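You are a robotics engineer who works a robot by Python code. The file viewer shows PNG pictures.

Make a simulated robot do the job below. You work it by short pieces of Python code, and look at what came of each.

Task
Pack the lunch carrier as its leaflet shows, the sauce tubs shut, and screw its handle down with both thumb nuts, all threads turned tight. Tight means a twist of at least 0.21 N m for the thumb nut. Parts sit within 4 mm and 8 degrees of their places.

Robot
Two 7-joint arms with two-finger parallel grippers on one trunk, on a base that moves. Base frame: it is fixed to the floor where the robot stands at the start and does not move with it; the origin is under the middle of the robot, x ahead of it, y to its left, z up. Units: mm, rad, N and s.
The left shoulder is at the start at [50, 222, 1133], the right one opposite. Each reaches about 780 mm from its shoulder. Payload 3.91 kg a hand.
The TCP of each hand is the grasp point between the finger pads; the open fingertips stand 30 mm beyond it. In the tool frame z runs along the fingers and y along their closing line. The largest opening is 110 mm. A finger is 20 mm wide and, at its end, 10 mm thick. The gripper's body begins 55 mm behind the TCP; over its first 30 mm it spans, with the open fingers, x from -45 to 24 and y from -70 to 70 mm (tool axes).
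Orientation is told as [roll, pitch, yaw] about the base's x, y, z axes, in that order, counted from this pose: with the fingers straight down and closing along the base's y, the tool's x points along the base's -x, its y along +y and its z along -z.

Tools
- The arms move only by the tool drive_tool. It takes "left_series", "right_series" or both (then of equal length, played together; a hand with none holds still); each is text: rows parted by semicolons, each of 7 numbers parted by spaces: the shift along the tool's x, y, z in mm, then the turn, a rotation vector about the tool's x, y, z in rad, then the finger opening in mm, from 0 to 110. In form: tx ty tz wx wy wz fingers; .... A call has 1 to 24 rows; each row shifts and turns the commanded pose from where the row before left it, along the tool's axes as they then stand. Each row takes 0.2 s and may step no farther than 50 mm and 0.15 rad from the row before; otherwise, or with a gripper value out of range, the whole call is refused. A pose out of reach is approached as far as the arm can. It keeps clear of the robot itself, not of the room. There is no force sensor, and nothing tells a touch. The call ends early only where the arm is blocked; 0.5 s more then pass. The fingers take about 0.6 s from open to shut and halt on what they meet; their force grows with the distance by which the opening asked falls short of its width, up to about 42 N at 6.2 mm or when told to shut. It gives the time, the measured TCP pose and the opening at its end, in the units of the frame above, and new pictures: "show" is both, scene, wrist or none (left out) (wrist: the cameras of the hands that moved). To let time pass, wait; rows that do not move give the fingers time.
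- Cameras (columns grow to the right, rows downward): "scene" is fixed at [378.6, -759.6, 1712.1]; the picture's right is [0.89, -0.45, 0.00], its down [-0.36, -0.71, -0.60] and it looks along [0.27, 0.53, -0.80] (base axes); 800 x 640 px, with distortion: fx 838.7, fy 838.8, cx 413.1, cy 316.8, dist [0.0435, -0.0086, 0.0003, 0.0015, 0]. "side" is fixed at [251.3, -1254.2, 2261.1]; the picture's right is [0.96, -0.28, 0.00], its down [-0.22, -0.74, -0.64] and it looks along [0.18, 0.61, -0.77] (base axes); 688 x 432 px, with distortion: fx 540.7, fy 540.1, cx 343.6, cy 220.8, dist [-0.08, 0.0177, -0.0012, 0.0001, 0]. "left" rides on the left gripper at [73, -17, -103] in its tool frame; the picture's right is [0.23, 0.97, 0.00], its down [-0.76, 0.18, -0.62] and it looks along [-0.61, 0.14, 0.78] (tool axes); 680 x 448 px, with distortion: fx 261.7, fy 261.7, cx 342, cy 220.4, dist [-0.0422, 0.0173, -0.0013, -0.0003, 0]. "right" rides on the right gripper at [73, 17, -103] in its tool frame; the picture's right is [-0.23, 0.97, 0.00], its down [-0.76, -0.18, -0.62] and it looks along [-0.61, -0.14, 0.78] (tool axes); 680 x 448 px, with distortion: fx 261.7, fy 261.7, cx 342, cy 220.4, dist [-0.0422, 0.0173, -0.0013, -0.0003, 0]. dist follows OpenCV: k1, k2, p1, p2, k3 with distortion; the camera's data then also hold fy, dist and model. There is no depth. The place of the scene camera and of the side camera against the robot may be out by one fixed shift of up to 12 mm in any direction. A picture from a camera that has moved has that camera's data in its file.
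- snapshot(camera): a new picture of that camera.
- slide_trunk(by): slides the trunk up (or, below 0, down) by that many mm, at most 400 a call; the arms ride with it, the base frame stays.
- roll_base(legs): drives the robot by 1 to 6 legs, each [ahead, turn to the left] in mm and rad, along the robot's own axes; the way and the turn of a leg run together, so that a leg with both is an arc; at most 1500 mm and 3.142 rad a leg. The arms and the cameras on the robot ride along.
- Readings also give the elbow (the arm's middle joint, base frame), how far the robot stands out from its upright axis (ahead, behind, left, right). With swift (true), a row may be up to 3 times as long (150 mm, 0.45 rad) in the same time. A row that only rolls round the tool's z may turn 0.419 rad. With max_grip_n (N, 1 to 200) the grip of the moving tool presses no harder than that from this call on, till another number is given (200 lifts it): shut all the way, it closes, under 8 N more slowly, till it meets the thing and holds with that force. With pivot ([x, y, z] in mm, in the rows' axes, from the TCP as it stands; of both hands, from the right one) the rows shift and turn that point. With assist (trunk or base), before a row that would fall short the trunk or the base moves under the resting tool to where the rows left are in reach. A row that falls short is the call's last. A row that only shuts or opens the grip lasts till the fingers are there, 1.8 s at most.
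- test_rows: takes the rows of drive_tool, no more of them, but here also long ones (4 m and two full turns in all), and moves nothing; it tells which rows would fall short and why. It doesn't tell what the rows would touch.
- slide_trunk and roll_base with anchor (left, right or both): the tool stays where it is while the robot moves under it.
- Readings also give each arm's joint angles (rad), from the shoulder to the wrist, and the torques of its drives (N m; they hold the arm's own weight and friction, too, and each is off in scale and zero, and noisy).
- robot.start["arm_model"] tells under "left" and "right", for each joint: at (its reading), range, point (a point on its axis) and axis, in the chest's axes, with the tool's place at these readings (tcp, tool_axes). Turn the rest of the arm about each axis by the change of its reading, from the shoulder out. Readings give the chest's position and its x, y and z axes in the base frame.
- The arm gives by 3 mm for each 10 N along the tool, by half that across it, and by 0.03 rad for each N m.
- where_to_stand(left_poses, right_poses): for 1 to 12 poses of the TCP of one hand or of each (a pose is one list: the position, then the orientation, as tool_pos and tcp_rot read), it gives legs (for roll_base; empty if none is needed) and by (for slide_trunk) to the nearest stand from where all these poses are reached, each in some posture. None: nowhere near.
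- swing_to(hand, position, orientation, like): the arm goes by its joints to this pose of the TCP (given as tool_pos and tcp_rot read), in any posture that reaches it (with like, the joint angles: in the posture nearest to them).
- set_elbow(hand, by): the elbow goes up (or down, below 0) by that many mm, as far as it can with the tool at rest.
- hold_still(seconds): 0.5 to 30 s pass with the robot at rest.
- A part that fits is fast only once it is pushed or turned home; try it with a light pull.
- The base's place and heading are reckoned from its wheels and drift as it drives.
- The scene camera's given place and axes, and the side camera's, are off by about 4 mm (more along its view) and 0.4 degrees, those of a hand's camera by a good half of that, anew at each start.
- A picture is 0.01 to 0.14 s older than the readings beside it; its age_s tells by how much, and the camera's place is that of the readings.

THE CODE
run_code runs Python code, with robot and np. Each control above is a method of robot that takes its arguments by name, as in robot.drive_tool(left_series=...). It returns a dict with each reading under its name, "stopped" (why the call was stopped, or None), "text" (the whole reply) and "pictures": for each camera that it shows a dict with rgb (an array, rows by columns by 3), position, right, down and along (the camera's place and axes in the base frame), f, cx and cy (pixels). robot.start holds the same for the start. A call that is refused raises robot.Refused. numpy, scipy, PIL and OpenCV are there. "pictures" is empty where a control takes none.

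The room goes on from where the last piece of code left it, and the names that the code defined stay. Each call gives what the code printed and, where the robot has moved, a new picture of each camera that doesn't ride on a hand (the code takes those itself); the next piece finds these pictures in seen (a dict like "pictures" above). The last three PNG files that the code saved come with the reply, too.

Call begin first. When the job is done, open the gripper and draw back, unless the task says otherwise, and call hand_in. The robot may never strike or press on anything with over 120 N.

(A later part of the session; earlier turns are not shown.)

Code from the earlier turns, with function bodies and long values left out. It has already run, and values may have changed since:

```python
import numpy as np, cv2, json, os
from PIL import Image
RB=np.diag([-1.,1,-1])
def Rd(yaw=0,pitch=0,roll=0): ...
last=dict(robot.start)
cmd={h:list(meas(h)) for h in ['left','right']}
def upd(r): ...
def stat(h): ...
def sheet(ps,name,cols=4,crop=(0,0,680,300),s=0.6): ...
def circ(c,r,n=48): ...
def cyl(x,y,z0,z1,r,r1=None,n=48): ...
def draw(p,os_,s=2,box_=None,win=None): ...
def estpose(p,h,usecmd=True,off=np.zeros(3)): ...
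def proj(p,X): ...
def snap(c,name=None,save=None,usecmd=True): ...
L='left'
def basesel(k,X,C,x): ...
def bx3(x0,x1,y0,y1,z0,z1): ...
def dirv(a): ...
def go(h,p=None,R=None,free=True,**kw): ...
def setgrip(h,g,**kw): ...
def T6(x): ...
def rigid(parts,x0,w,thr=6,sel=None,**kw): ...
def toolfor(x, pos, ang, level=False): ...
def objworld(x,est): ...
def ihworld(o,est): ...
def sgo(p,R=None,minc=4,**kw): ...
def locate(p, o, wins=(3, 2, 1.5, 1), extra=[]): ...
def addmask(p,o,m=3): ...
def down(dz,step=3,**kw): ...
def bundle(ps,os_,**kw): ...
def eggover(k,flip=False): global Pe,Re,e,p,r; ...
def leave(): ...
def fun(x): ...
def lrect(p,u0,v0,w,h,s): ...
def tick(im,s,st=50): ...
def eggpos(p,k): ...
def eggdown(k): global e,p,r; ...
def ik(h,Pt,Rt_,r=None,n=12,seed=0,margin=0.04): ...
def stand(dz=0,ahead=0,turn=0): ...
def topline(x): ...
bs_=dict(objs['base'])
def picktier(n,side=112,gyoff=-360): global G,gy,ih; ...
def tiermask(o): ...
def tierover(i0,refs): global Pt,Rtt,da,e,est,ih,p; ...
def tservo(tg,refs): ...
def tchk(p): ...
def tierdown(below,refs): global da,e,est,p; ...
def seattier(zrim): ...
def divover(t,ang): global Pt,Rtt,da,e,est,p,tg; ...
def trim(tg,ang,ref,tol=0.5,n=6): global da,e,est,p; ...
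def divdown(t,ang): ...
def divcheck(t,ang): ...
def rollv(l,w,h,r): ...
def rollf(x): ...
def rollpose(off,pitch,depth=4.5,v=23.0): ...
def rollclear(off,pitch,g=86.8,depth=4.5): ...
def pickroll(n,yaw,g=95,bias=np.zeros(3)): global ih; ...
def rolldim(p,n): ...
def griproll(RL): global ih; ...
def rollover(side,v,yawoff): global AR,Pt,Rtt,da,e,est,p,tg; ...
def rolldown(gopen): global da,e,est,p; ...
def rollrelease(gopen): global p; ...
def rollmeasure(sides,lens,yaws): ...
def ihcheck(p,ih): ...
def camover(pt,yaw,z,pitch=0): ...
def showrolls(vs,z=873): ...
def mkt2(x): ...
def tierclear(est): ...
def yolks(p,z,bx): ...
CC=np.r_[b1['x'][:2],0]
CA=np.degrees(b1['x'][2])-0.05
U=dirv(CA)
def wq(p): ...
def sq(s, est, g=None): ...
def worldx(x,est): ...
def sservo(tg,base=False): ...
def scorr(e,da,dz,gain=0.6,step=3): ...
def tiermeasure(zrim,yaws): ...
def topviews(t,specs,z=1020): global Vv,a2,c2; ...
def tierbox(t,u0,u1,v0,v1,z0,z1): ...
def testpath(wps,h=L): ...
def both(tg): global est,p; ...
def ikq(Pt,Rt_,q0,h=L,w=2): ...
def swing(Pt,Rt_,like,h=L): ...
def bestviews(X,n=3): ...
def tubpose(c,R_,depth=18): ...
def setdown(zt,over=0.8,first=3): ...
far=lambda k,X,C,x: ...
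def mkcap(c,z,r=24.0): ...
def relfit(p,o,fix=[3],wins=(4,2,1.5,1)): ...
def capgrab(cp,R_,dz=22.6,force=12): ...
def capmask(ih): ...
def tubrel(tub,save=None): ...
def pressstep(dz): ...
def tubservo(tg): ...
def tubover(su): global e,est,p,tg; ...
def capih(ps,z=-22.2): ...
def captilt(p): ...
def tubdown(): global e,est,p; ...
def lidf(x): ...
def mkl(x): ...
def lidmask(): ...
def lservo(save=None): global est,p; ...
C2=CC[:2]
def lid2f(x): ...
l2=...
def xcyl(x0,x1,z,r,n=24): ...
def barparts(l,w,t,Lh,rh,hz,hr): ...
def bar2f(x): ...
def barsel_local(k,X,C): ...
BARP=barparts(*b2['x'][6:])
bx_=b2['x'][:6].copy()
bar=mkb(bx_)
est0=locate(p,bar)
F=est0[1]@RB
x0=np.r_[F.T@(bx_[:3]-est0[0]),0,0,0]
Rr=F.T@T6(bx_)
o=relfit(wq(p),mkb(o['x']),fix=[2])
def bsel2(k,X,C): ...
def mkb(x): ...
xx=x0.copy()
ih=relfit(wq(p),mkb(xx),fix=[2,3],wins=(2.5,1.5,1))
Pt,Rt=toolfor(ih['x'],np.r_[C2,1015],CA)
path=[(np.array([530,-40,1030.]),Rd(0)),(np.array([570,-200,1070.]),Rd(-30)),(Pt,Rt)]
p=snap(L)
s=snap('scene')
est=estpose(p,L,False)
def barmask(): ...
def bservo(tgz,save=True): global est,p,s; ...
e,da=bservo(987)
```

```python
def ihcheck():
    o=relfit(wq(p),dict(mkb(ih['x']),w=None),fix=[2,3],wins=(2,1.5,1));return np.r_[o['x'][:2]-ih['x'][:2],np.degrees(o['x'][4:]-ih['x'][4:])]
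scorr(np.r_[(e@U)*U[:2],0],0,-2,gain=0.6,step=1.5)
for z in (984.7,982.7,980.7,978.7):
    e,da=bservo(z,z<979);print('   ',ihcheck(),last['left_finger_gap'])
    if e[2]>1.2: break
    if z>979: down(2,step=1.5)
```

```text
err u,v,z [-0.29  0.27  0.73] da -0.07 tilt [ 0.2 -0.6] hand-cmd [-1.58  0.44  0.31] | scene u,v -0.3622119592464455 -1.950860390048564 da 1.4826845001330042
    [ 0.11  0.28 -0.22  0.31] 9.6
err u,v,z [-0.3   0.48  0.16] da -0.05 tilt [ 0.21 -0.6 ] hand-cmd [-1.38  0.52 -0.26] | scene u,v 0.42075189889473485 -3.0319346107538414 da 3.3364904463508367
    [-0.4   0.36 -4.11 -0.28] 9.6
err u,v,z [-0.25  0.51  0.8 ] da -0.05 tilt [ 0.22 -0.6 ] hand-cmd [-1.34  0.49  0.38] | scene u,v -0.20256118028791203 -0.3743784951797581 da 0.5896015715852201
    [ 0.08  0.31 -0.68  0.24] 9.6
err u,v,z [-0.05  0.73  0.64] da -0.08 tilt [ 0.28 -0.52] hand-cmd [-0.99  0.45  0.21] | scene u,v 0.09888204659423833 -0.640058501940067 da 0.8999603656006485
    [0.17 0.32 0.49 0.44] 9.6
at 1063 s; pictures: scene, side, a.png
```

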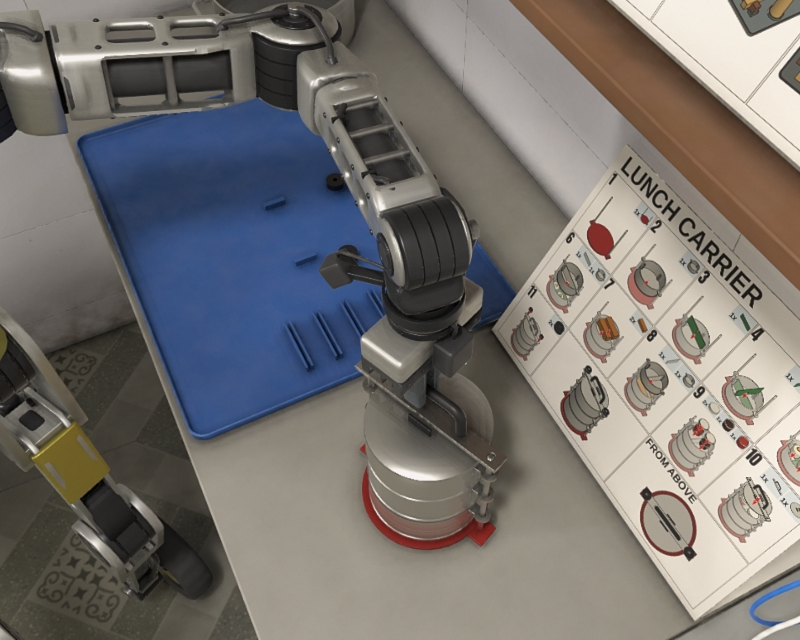

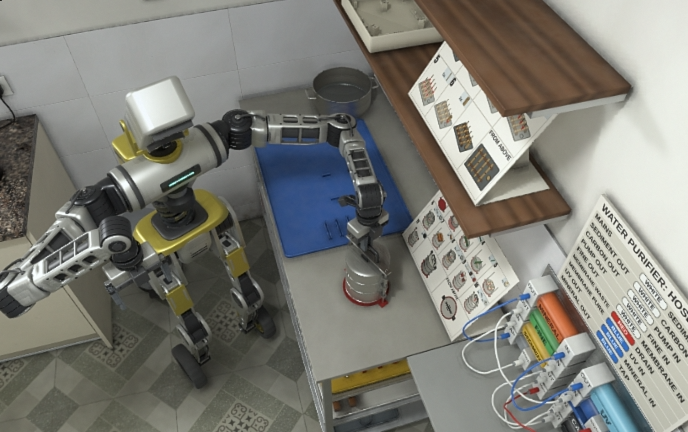

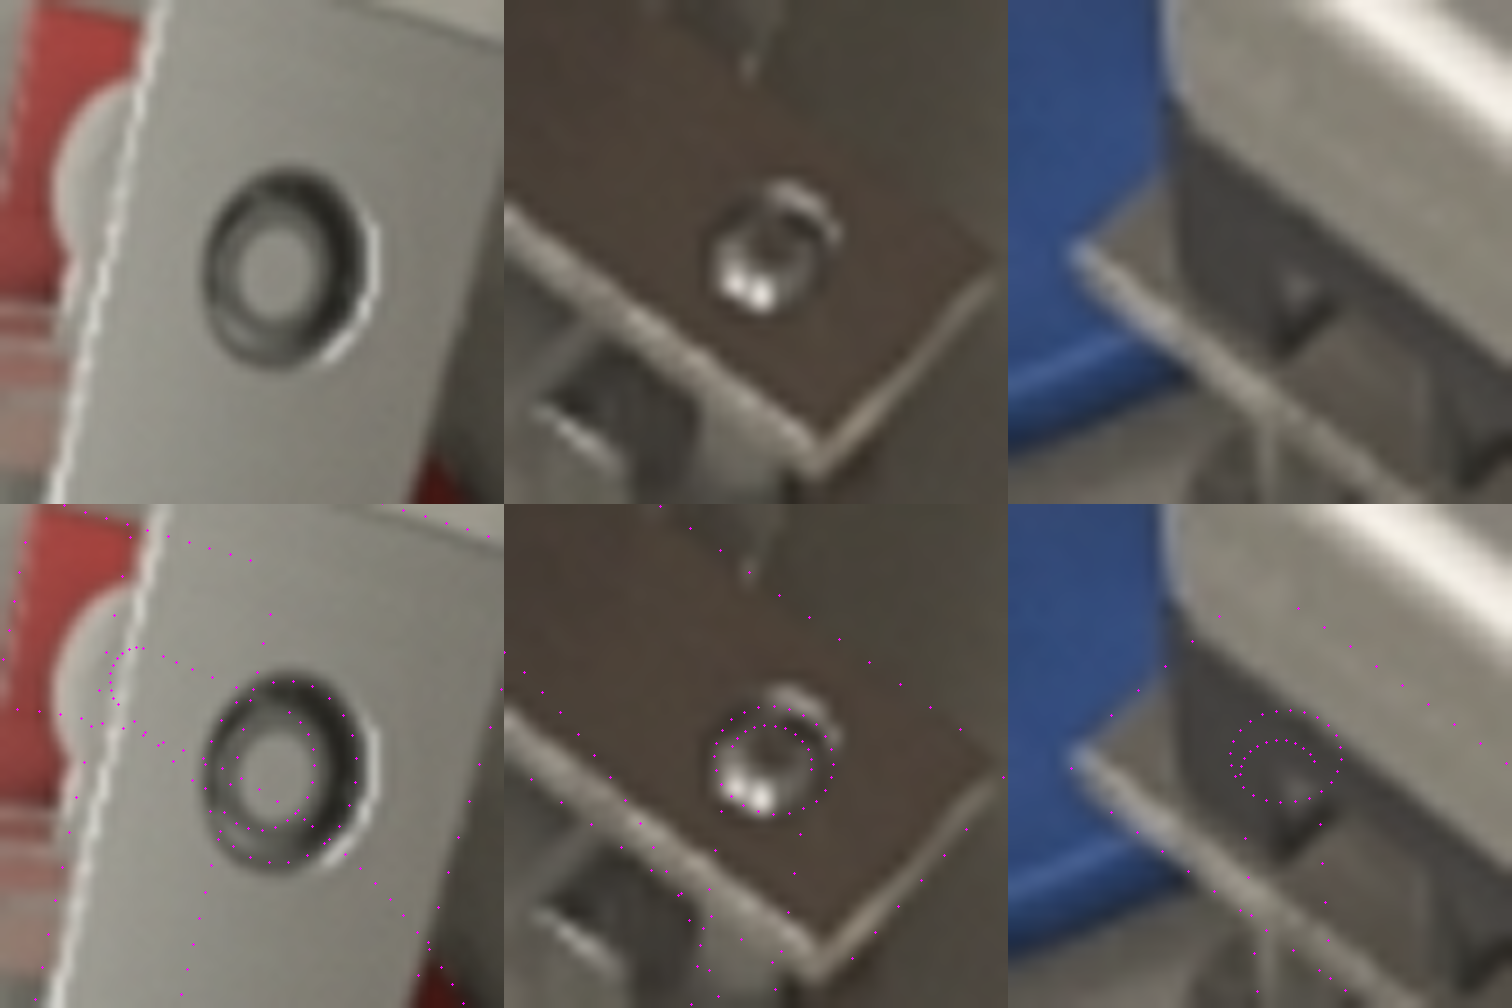

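```python
def bz(save=False):
    global p,est
    p=snap(L);addmask(p,barmask())
    bb=dict(bs_);bb['sel']=lambda k,X,C,x:(k<2)&basesel(k,X,C,x)&((X[:,:2]-x[:2])@(C[:2]-x[:2])>3000)
    est=locate(p,l2,extra=[bb]);c,Rw=objworld(ih['x'],est)
    print('bar z %.2f u %.2f v %.2f'%(c[2],(c-CC)@U,(c-CC)@dirv(CA+90)),'vis-cmd %.2f enc-cmd %.2f'%(est[0][2]-cmd[L][0][2],p['est'][0][2]-cmd[L][0][2]))
    return c,p['est'][0][2]-cmd[L][0][2]
c,d0=bz()
for dz in (3,2,2,3,2,1.5,1.5,1.5,1.5):
    down(dz,step=1.5);c,d=bz()
    if d-d0>1.0: break
s=snap('scene')
Image.fromarray(draw(p,[ihworld(ih,est)],s=4,box_=(190,0,510,300))).save('a.png')
Image.fromarray(cv2.resize(s['rgb'][330:550,330:530],None,fx=6,fy=6,interpolation=cv2.INTER_CUBIC)).save('b.png')
```

```text
bar z 979.35 u -0.04 v 0.72 vis-cmd 0.22 enc-cmd -0.50
bar z 976.25 u -0.44 v -0.04 vis-cmd 0.13 enc-cmd -0.96
bar z 973.69 u -0.49 v 0.13 vis-cmd -0.43 enc-cmd -0.59
bar z 972.15 u -0.47 v 0.16 vis-cmd 0.03 enc-cmd -0.29
bar z 968.54 u 0.09 v -0.46 vis-cmd -0.58 enc-cmd -1.48
bar z 966.58 u -0.24 v -0.13 vis-cmd -0.55 enc-cmd -0.99
bar z 965.13 u -0.12 v -0.08 vis-cmd -0.50 enc-cmd -0.90
bar z 965.16 u -0.05 v -0.19 vis-cmd 1.02 enc-cmd -0.05
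bar z 965.01 u 0.00 v -0.25 vis-cmd 2.36 enc-cmd 0.91
at 1068 s; pictures: scene, side, a.png, b.png
```

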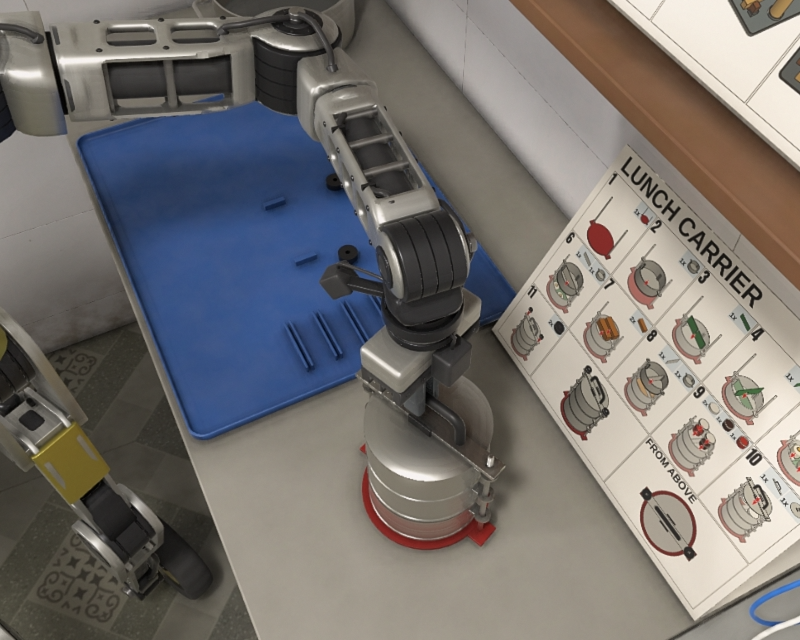

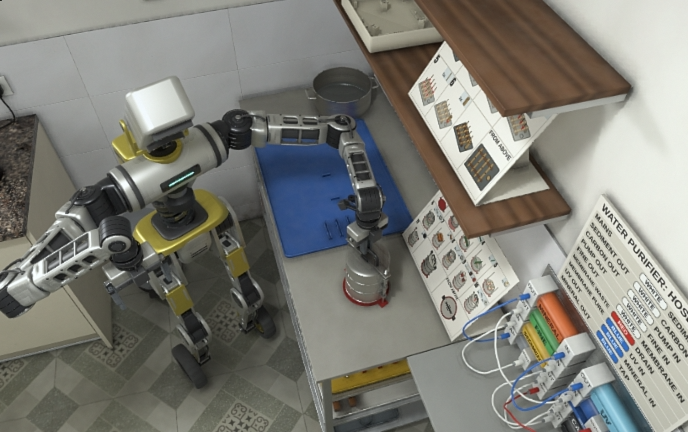

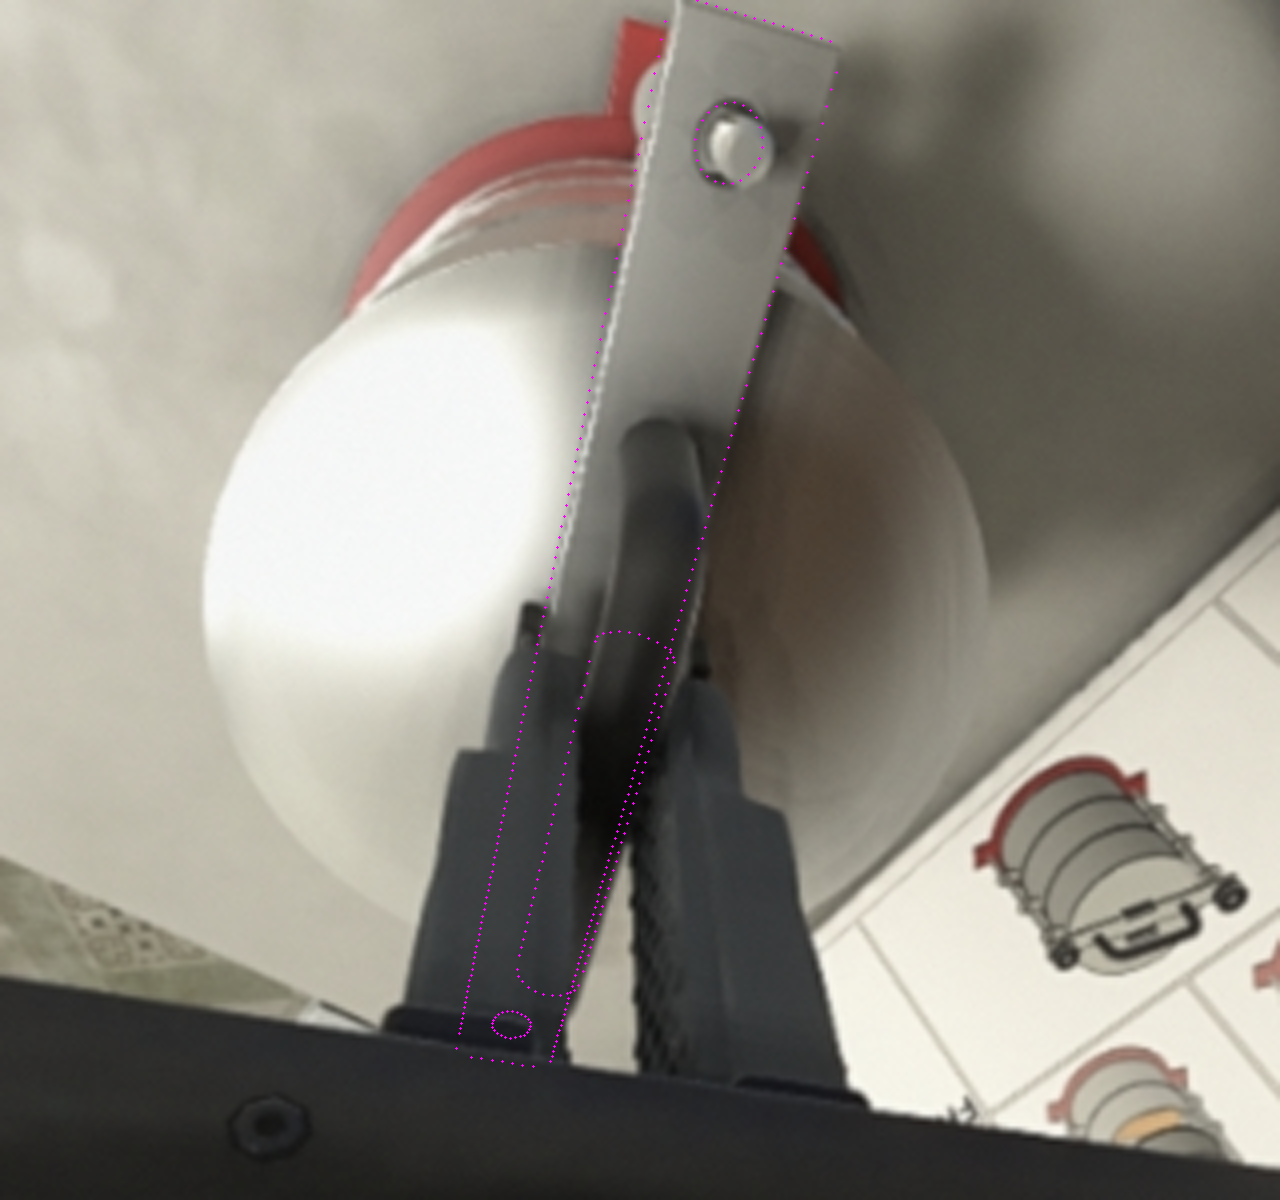

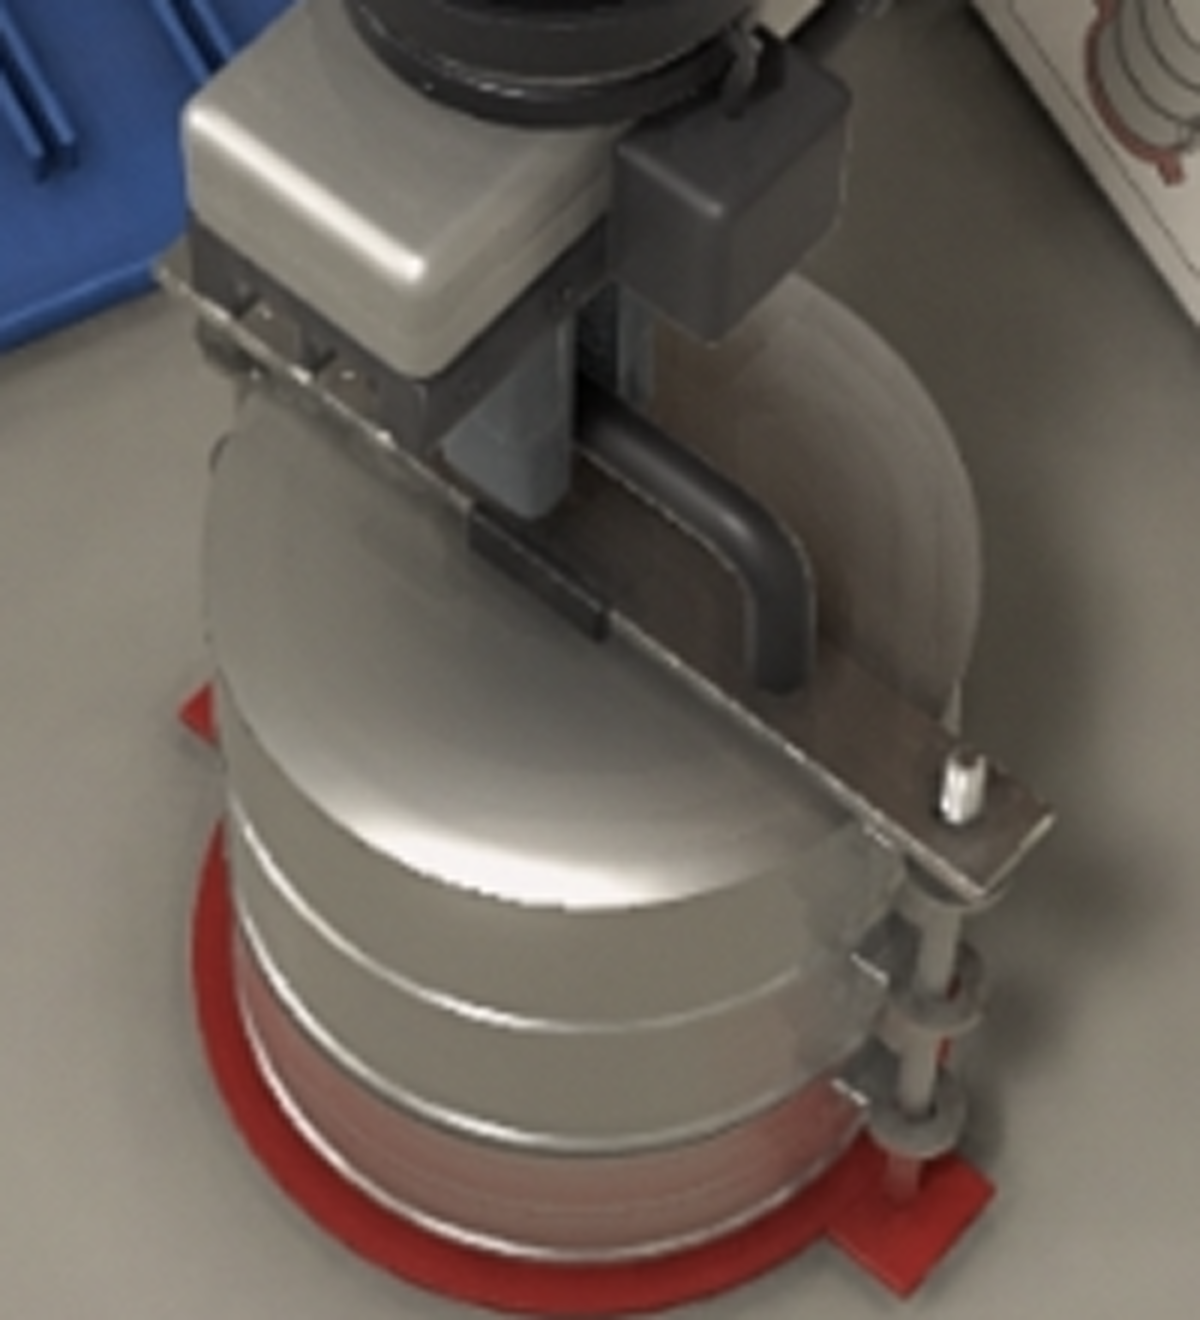

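```python
down(-2.5,step=1.5)
setgrip(L,18,max_grip_n=200);setgrip(L,44)
down(-20,step=7);down(-35,step=15)
p=snap(L,'baron');s=snap('scene');stat(L)
Image.fromarray(cv2.resize(p['rgb'][0:300,190:510],None,fx=4,fy=4,interpolation=cv2.INTER_CUBIC)).save('a.png')
Image.fromarray(cv2.resize(s['rgb'][330:550,330:530],None,fx=6,fy=6,interpolation=cv2.INTER_CUBIC)).save('b.png')
print(last['text'])
```

```text
gap 17.9 
gap 43.8 
left t=1072 pos [ 581.4 -383.  1070.2] rpy [  0.23  -0.06 -68.24] gap 43.8 err [-2.32 -0.46 -0.46] rerr [ 0.03 -0.23 -0.3 ] q [ 1.4   1.02 -1.23  1.58  1.48 -1.76  0.5 ] 
taken
at 1072 s; pictures: scene, side, a.png, b.png
```

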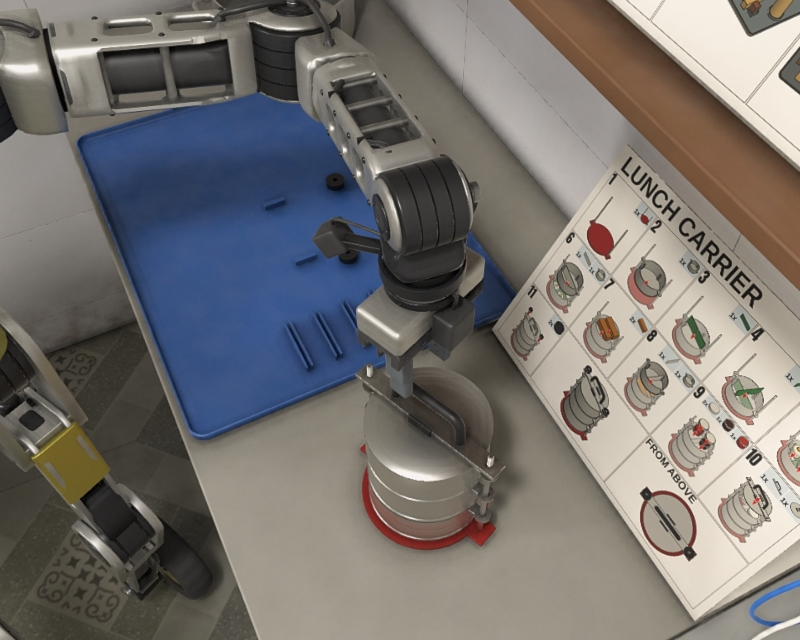

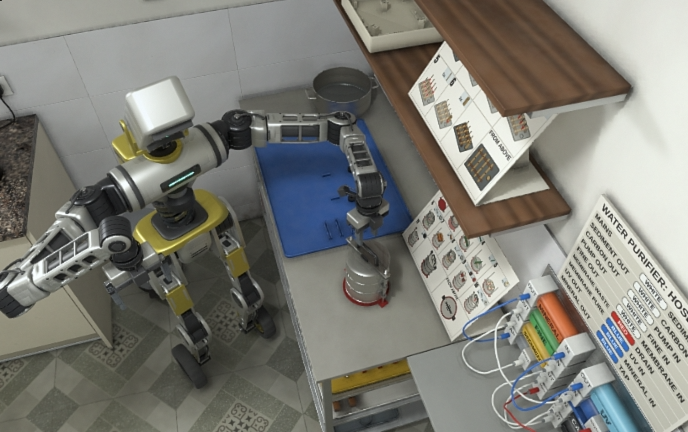

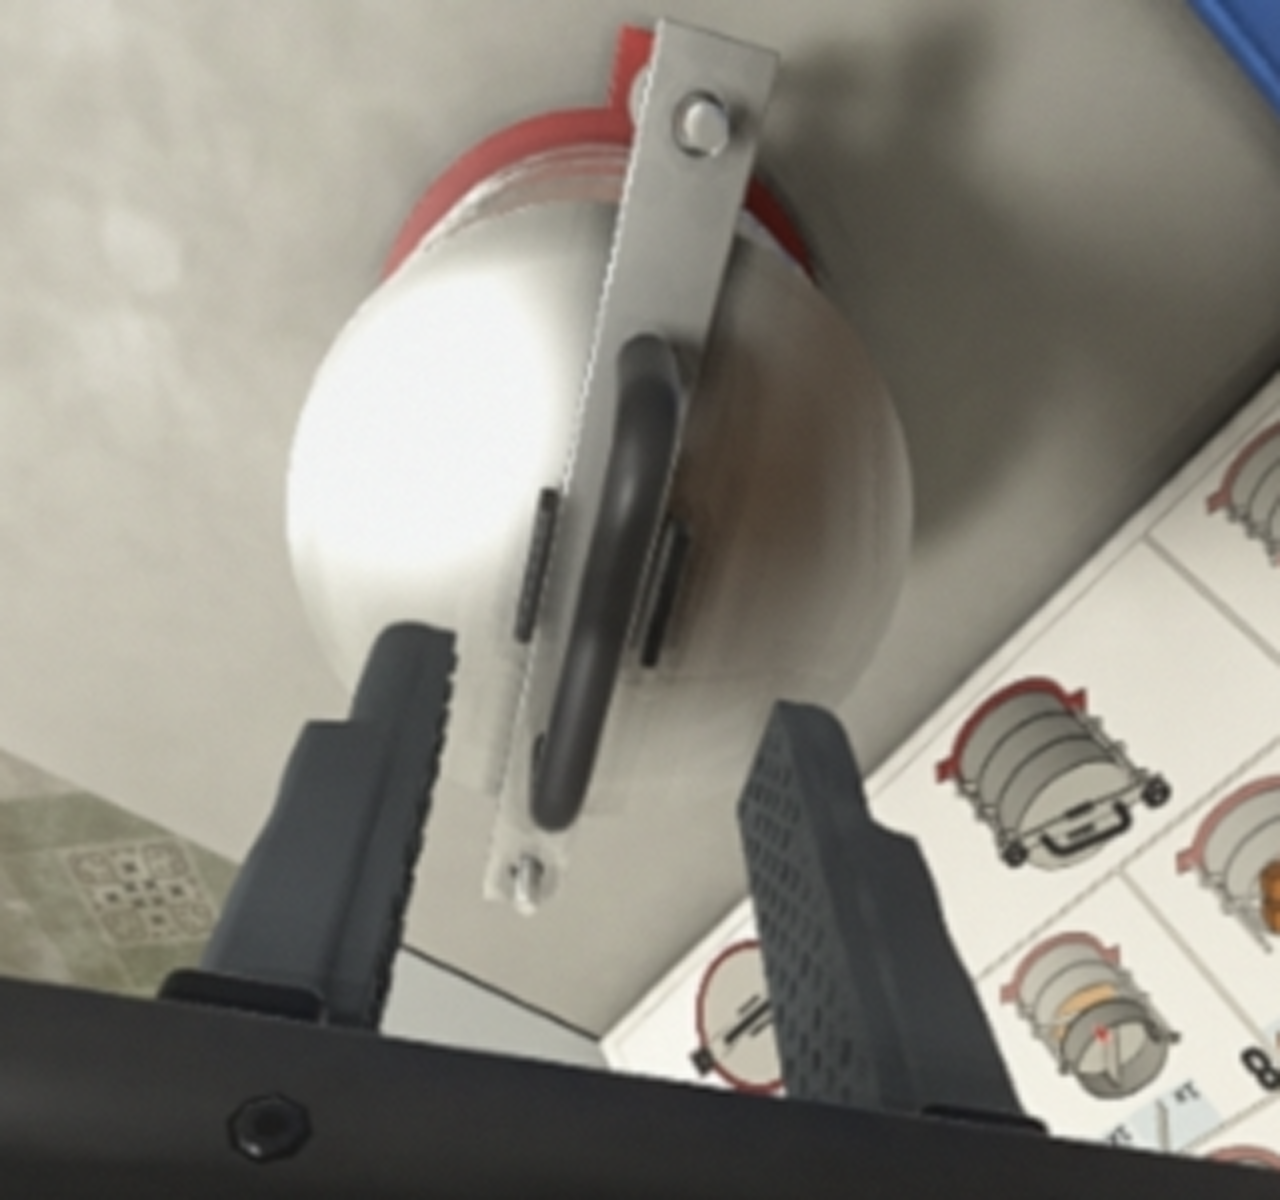

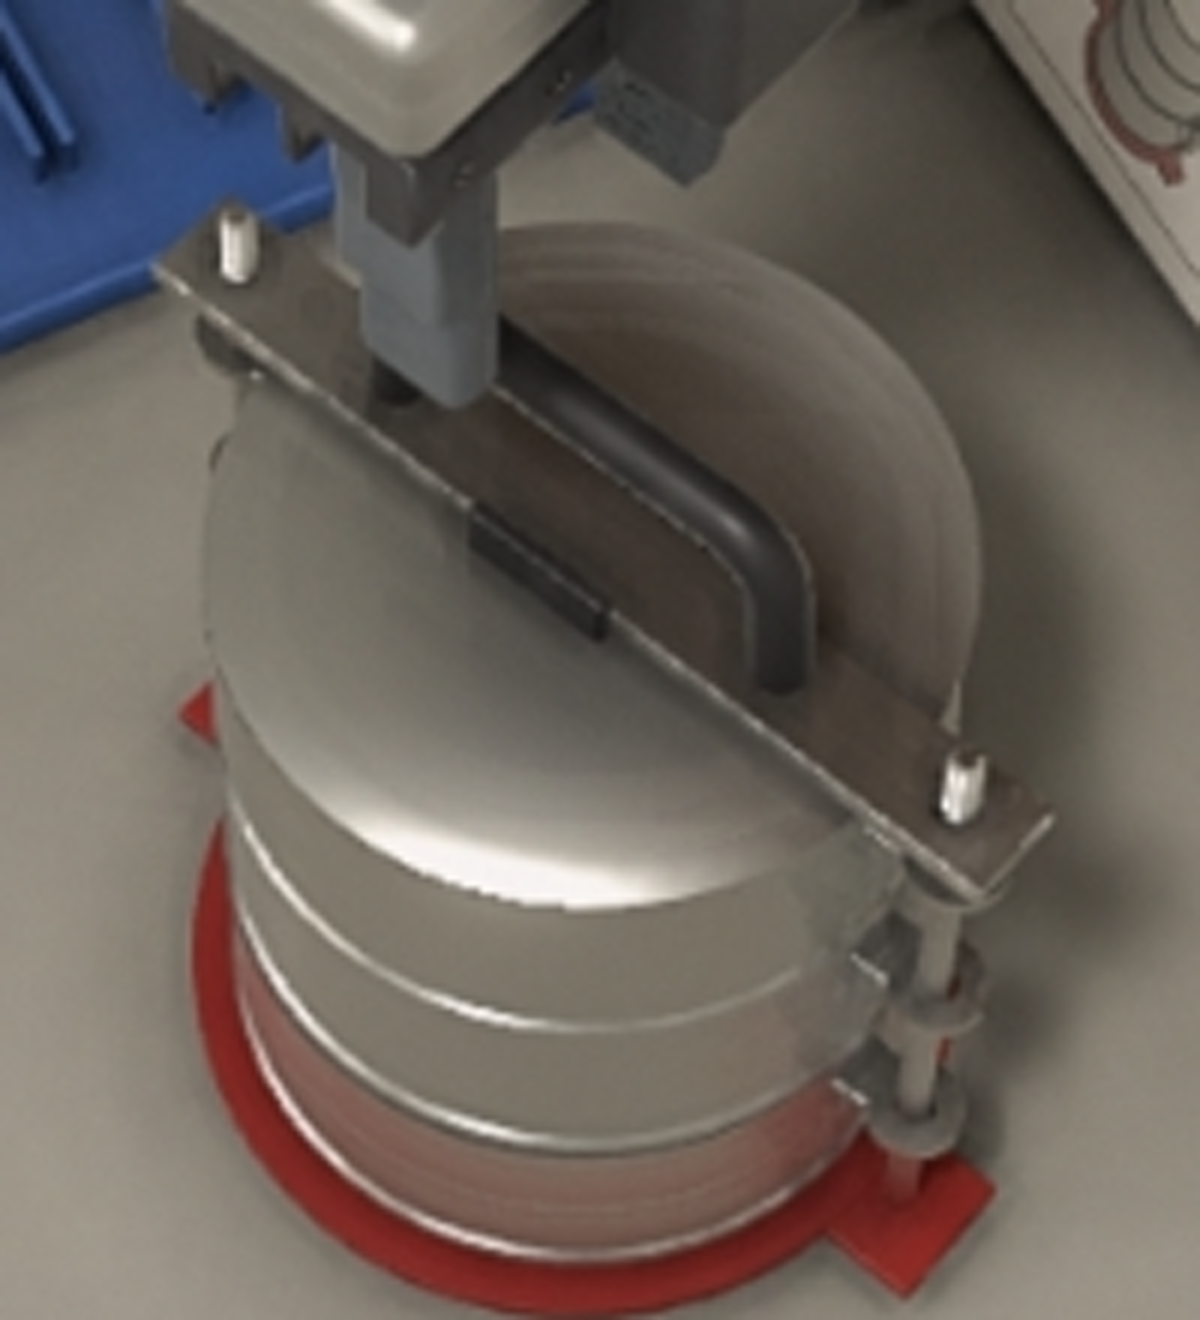

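```python
print([k for k in last if k!='pictures'])
tk=[k for k in last if 'left' in k and 'torq' in k][0]
T=[]
for i in range(8):
    upd(robot.hold_still(seconds=0.5));T.append(last[tk])
print(np.array(T));print(last['text'])
print(robot.start['arm_model']['left'])
```

```text
['stopped', 'text', 'time_s', 'left_tool_pos', 'left_tcp_rot', 'left_finger_gap', 'left_joint angles', 'left_joint torques', 'left_elbow', 'right_tool_pos', 'right_tcp_rot', 'right_finger_gap', 'right_joint angles', 'right_joint torques', 'right_elbow', 'trunk travel left (down, up)', 'robot x, y, heading', 'stands out', 'chest position', 'chest axes', 'arm_model', 'stopped in leg 2', "left joints allow a turn about the tool's z of", 'taken', 'left hand out of reach, approached as far as the arm can']
[[10.8   1.02  6.72 -0.32 -0.19 -0.05 -0.16]
 [11.42  1.22  6.78 -0.39 -0.15 -0.07 -0.16]
 [11.3   1.41  7.02 -0.56 -0.2  -0.06 -0.18]
 [11.42  1.37  7.27 -0.6  -0.17 -0.01 -0.15]
 [11.4   1.1   7.14 -0.38 -0.13 -0.05 -0.14]
 [11.28  1.18  7.11 -0.49 -0.16 -0.05 -0.15]
 [11.13  1.58  7.16 -0.59 -0.16 -0.04 -0.12]
 [11.45  1.41  7.07 -0.5  -0.14 -0.02 -0.18]]
time_s: 1076.1
left_tool_pos: [581.4, -383.0, 1069.8]
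left_tcp_rot: [0.004, 0.001, -1.191]
left_finger_gap: 43.8
left_joint angles: [1.393, 1.018, -1.234, 1.581, 1.477, -1.756, 0.496]
left_joint torques: [11.45, 1.41, 7.07, -0.5, -0.14, -0.02, -0.18]
left_elbow: [592.4, -97.4, 1208.8]
right_tool_pos: [-0.6, -484.9, 1208.8]
right_tcp_rot: [-0.001, 0.001, -1.146]
right_finger_gap: 109.8
right_joint angles: [1.778, 1.04, -1.182, 2.112, -1.159, 1.988, -1.958]
right_joint torques: [7.3, -0.91, 4.63, -1.82, -0.03, 0.06, 0.02]
right_elbow: [-261.4, -474.7, 1276.9]
trunk travel left (down, up): [-475.0, 8.0]
robot x, y, heading: [79.9, -89.2, -1.147]
stands out: [521.0, 293.0, 532.0, 537.0]
chest position: [77.8, -89.1, 1232.7]
chest axes: [[0.4123, -0.9111, 0.0], [0.9111, 0.4123, 0.0], [0.0, 0.0, 1.0]]
{'at': [1.53292, 0.55589, -1.12312, 1.89578, 1.68232, -1.98531, 1.35612], 'range': [[-1.15192, 2.96706], [-0.40143, 2.56563], [-2.56563, 2.56563], [0.03491, 2.51327], [-2.86234, 2.86234], [-2.00713, 2.00713], [-3.00197, 3.00197]], 'point': [[50.0, 157.8, 0.0], [50.0, 222.2, 0.0], [125.8, 269.3, -2.9], [312.5, 364.0, -1.3], [349.7, 286.7, 37.9], [387.8, 111.6, 116.8], [387.8, 111.5, 61.8]], 'axis': [[0.0, -1.0, 0.0], [0.0379, 0.0, 0.9993], [-0.8488, -0.5277, 0.0322], [0.1941, -0.3677, -0.9095], [-0.195, 0.8941, -0.4031], [-0.977, -0.213, 0.0001], [0.0, 0.0005, 1.0]], 'slides': [False, False, False, False, False, False, False], 'tcp': [387.8, 111.5, -73.2], 'tool_axes': [[-1.0, 0.0, 0.0], [0.0, 1.0, -0.0005], [0.0, -0.0005, -1.0]]}
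at 1076 s; pictures: scene, side
```

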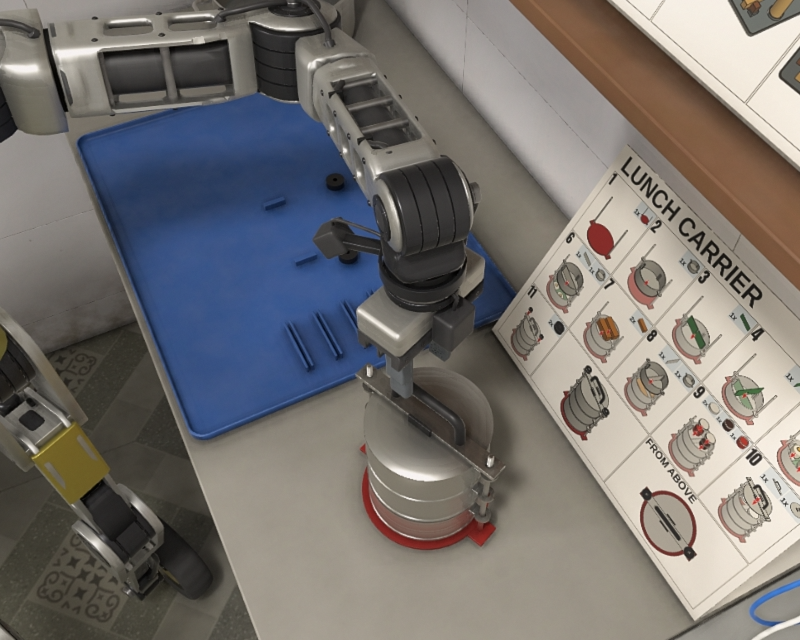

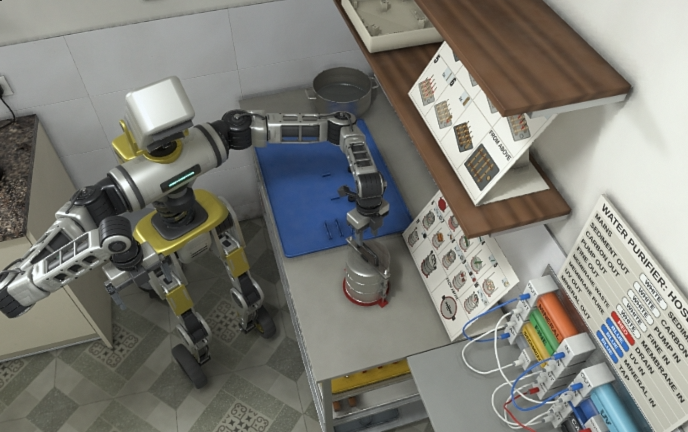

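```python
n2=np.array([651.2,-31.8]);n1=np.array([694.0,108.2])
path=[(np.array([600,-250,1070.]),Rd(-45)),(np.array([630,-80,980.]),Rd(-20)),(np.r_[n2,865],Rd(0))]
views=[(np.r_[n2-[25,0],850],Rd(0,-35)),(np.r_[n2,870],Rd(0)),(np.r_[n2,865],Rd(-90)),(np.r_[n2,865],Rd(-180))]
print(testpath(path+views))
for P_,R_ in path: sgo(P_,R_,quiet=True,g=50)
pn=[snap(L,'n2v0')]
for i,(P_,R_) in enumerate(views):
    sgo(P_,R_,quiet=True,g=50);pn.append(snap(L,'n2v%d'%(i+1)))
stat(L)
def nutcrop(q,c,z=815,r=42,s=7):
    u=np.clip(proj(q,np.r_[c,z])[0].astype(int),r,None);return cv2.resize(np.ascontiguousarray(q['rgb'][u[1]-r:u[1]+r,u[0]-r:u[0]+r]),None,fx=s,fy=s,interpolation=cv2.INTER_CUBIC)
gam=lambda im,g=0.6:(255*(im/255.)**g).astype(np.uint8)
sheet([gam(nutcrop(q,n2)) for q in pn],'a.png',cols=3,s=1)
```

```text
every row is in reach
left t=1090 pos [650.2 -30.8 863.6] rpy [   0.     -0.11 -179.92] gap 49.8 err [-0.96  0.97 -1.35] rerr [0.   0.11 0.08] q [ 0.93  1.87 -1.78  1.82  1.56 -0.73 -2.06]
at 1090 s; pictures: scene, side, a.png
```

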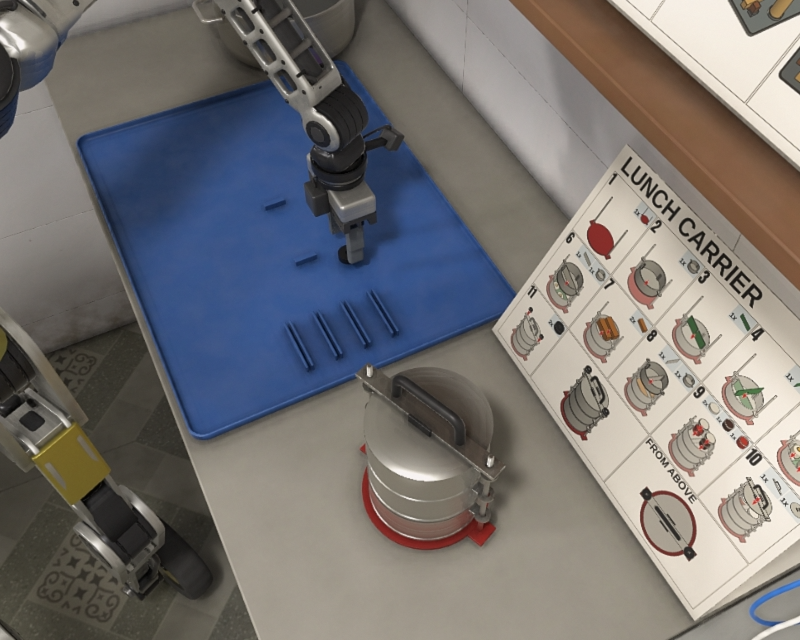

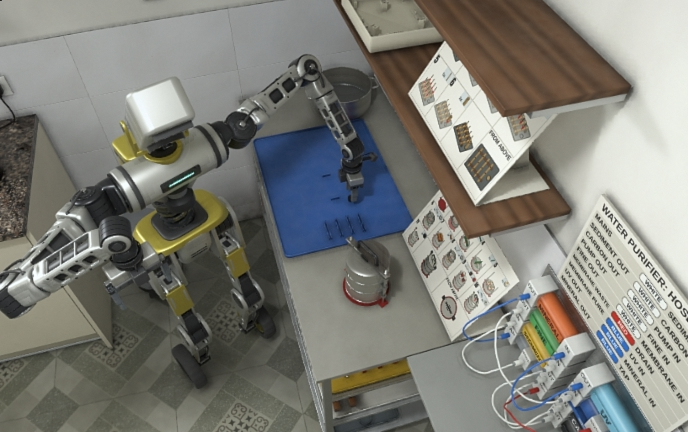

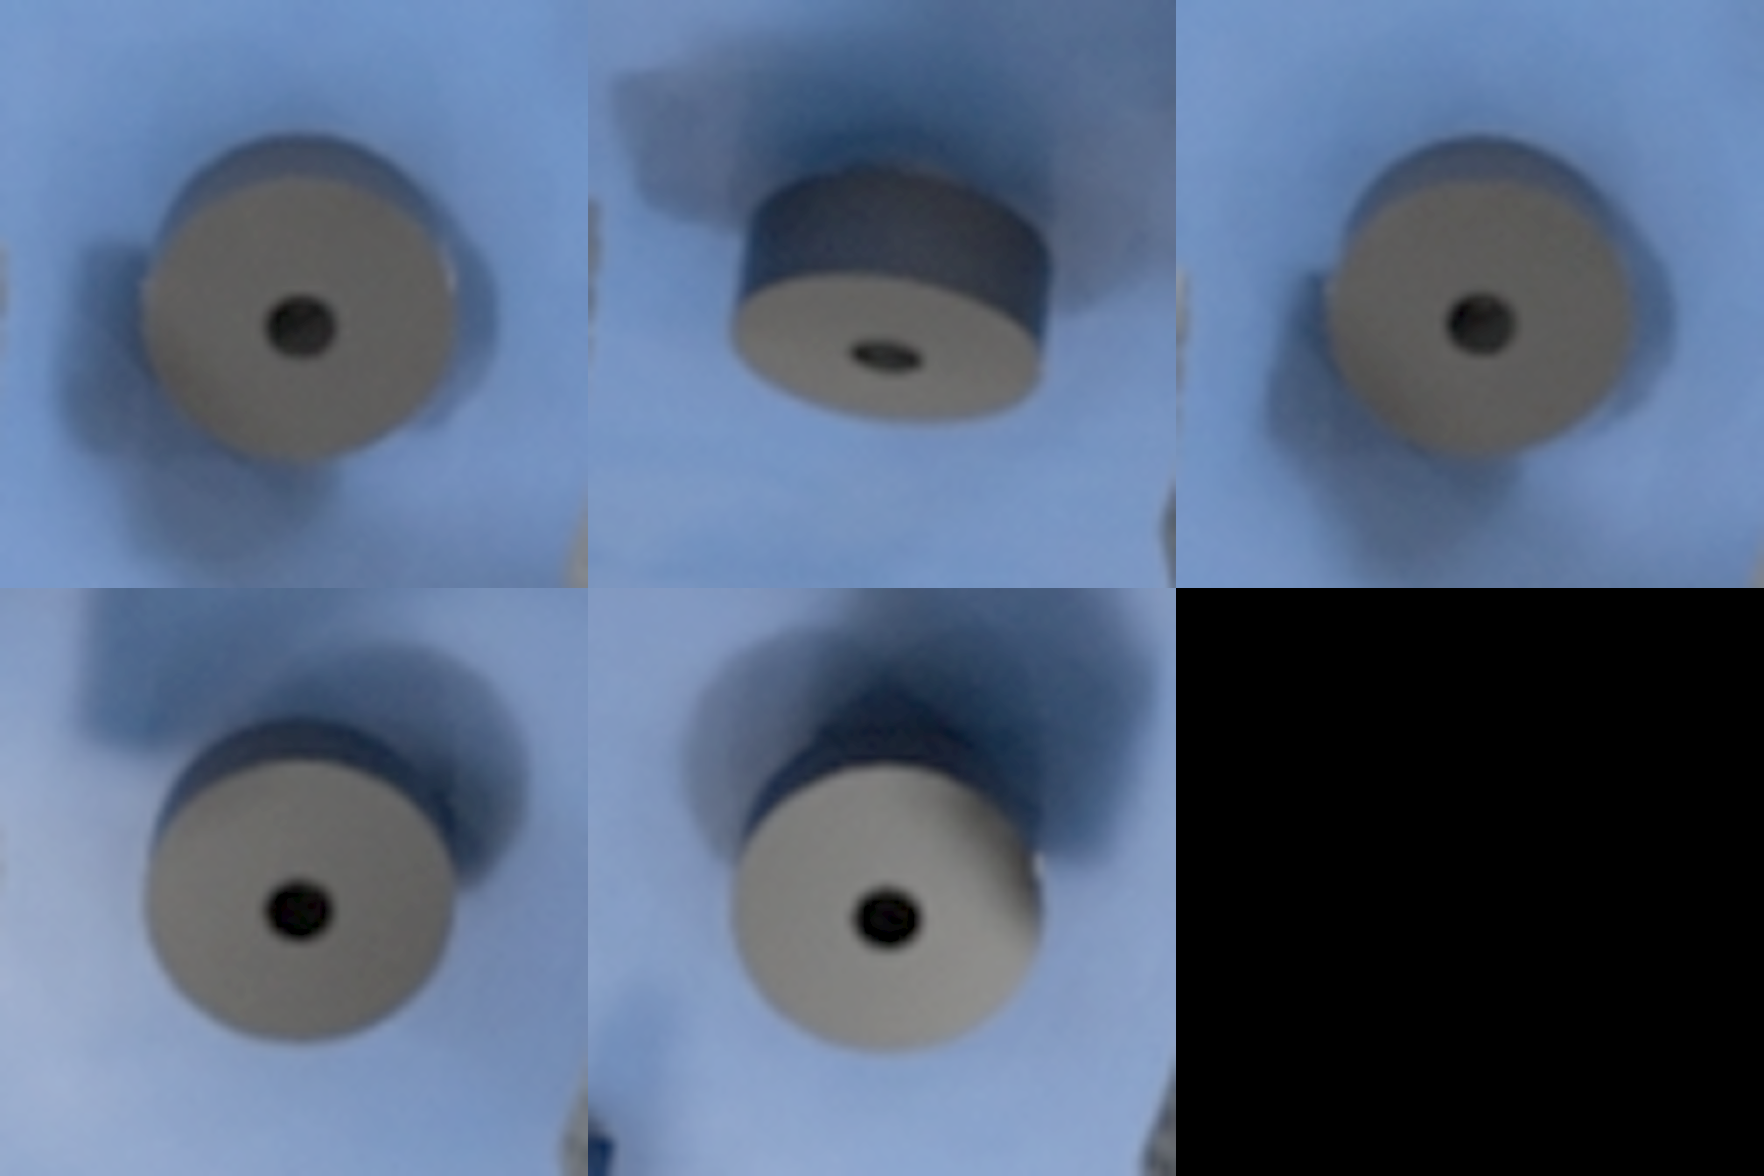

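```python
def nutf(x): return [cyl(x[0],x[1],x[2],x[3],x[4],n=48),circ((x[0],x[1],x[3]),x[5],24)]
nf=dict(x=np.r_[n2,809.5,819.8,13.9,3.1],f=nutf,w=[(-1,0,1),(1,1,1)],thr=5)
for q in pn: q['sp']=0.6;q['sr']=0.08
bundle(pn,[nf],wins=(4,3,2,1.5,1));print(nf['x'],[q['d'][:3] for q in pn])
def ncd(q,os_,c,r=42,s=7):
    u=np.clip(proj(q,c)[0].astype(int),r,None);q2=dict(q,rgb=gam(q['rgb']));return draw(q2,os_,s=s,box_=(u[0]-r,u[1]-r,u[0]+r,u[1]+r))
sheet([ncd(q,[nf],np.r_[n2,815]) for q in pn],'a.png',cols=3,s=1)
```

```text
n 43 median |r| 0.122 inl 0.98
[652.81 -31.52 809.5  817.87  13.9    0.21] [array([0.02, 0.2 , 0.03]), array([-0.12, -0.  , -0.24]), array([0.19, 0.16, 0.11]), array([-0.16, -0.29,  0.12]), array([ 0.07, -0.08, -0.03])]
at 1090 s; pictures: a.png
```

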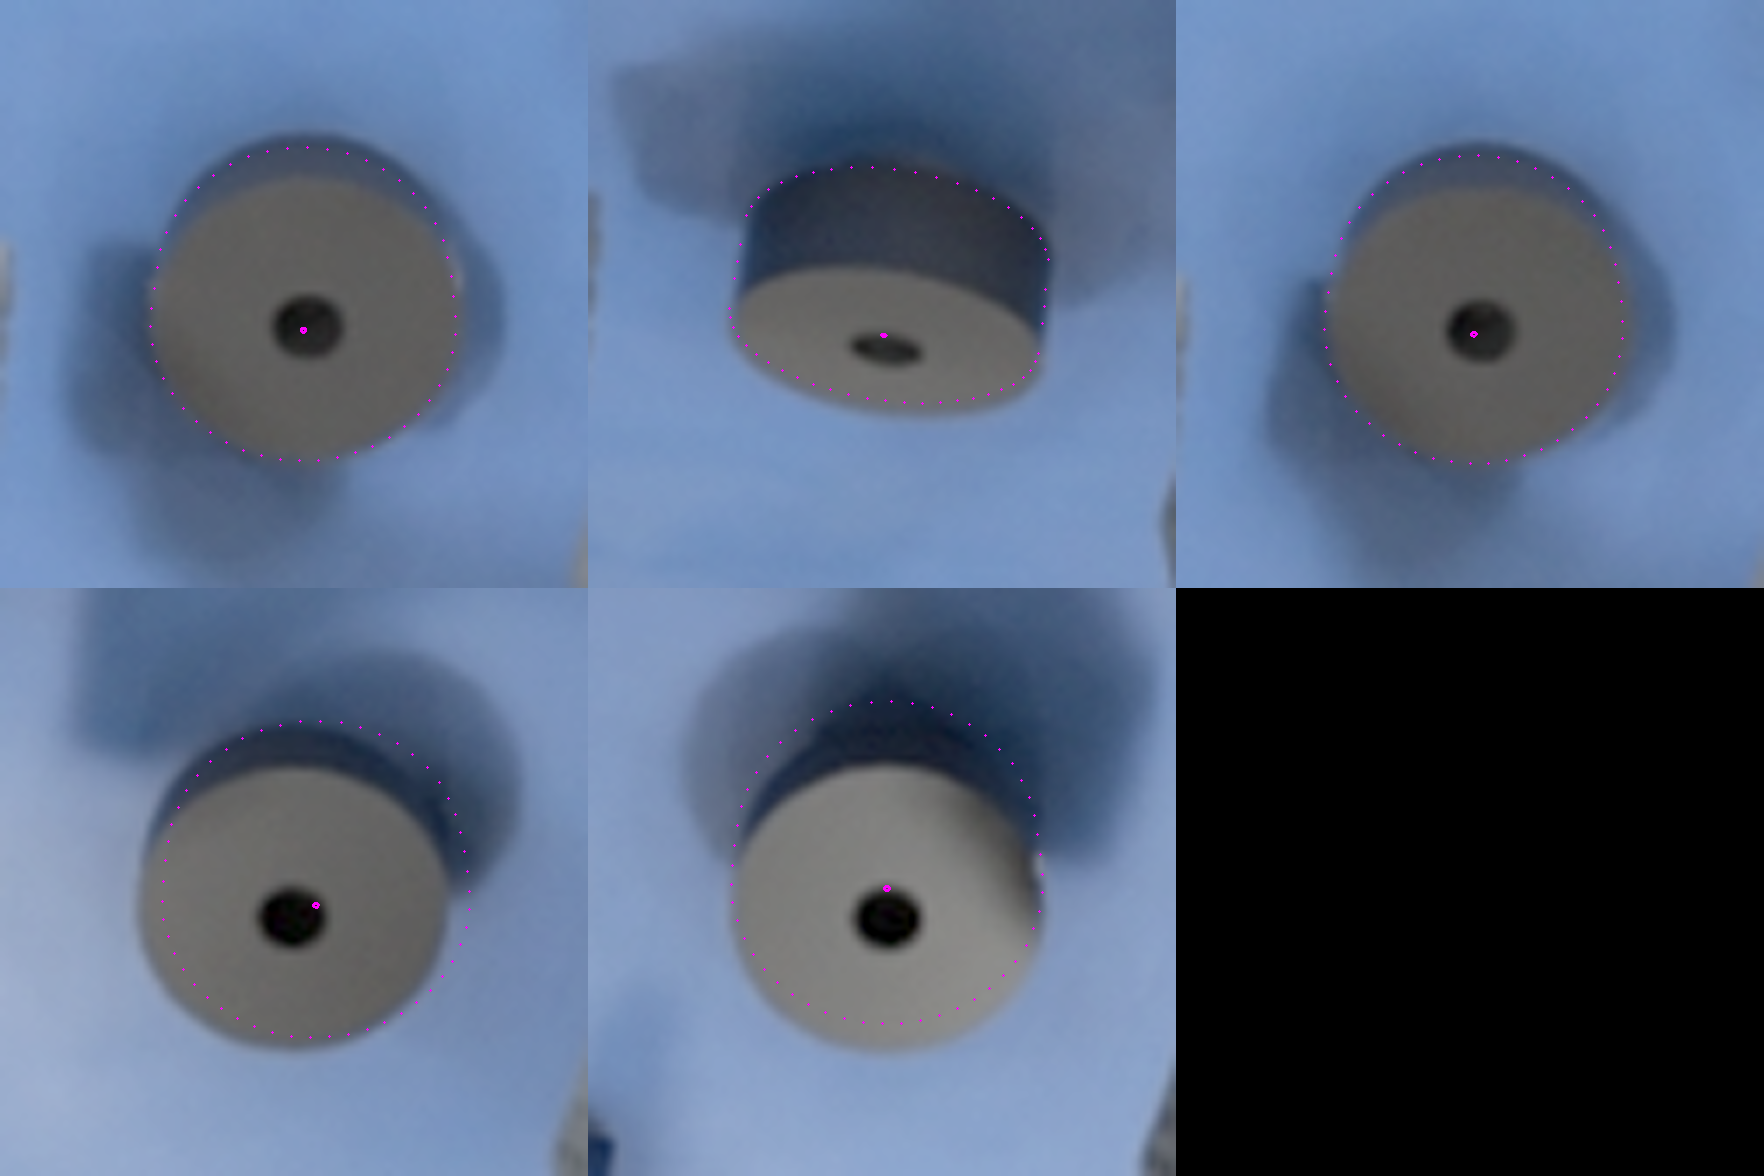

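```python
nf=dict(x=np.r_[n2,809.5,819.8,13.9,3.1],f=nutf,w=[(0,0,-1),(-.6,-.6,-.6)],thr=4)
for q in pn: q['d']=np.zeros(6)
bundle(pn,[nf],wins=(4,3,2,1.5,1));print(nf['x'],[q['d'][:3] for q in pn])
sheet([ncd(q,[nf],np.r_[n2,815]) for q in pn],'a.png',cols=3,s=1)
```

```text
n 371 median |r| 0.081 inl 0.93
[651.   -31.57 810.31 820.54  13.87   3.13] [array([-0.01,  0.12, -0.12]), array([-0.11, -0.2 ,  0.12]), array([ 0.1 , -0.21, -0.03]), array([0.13, 0.02, 0.05]), array([-0.11,  0.27, -0.03])]
at 1090 s; pictures: a.png
```

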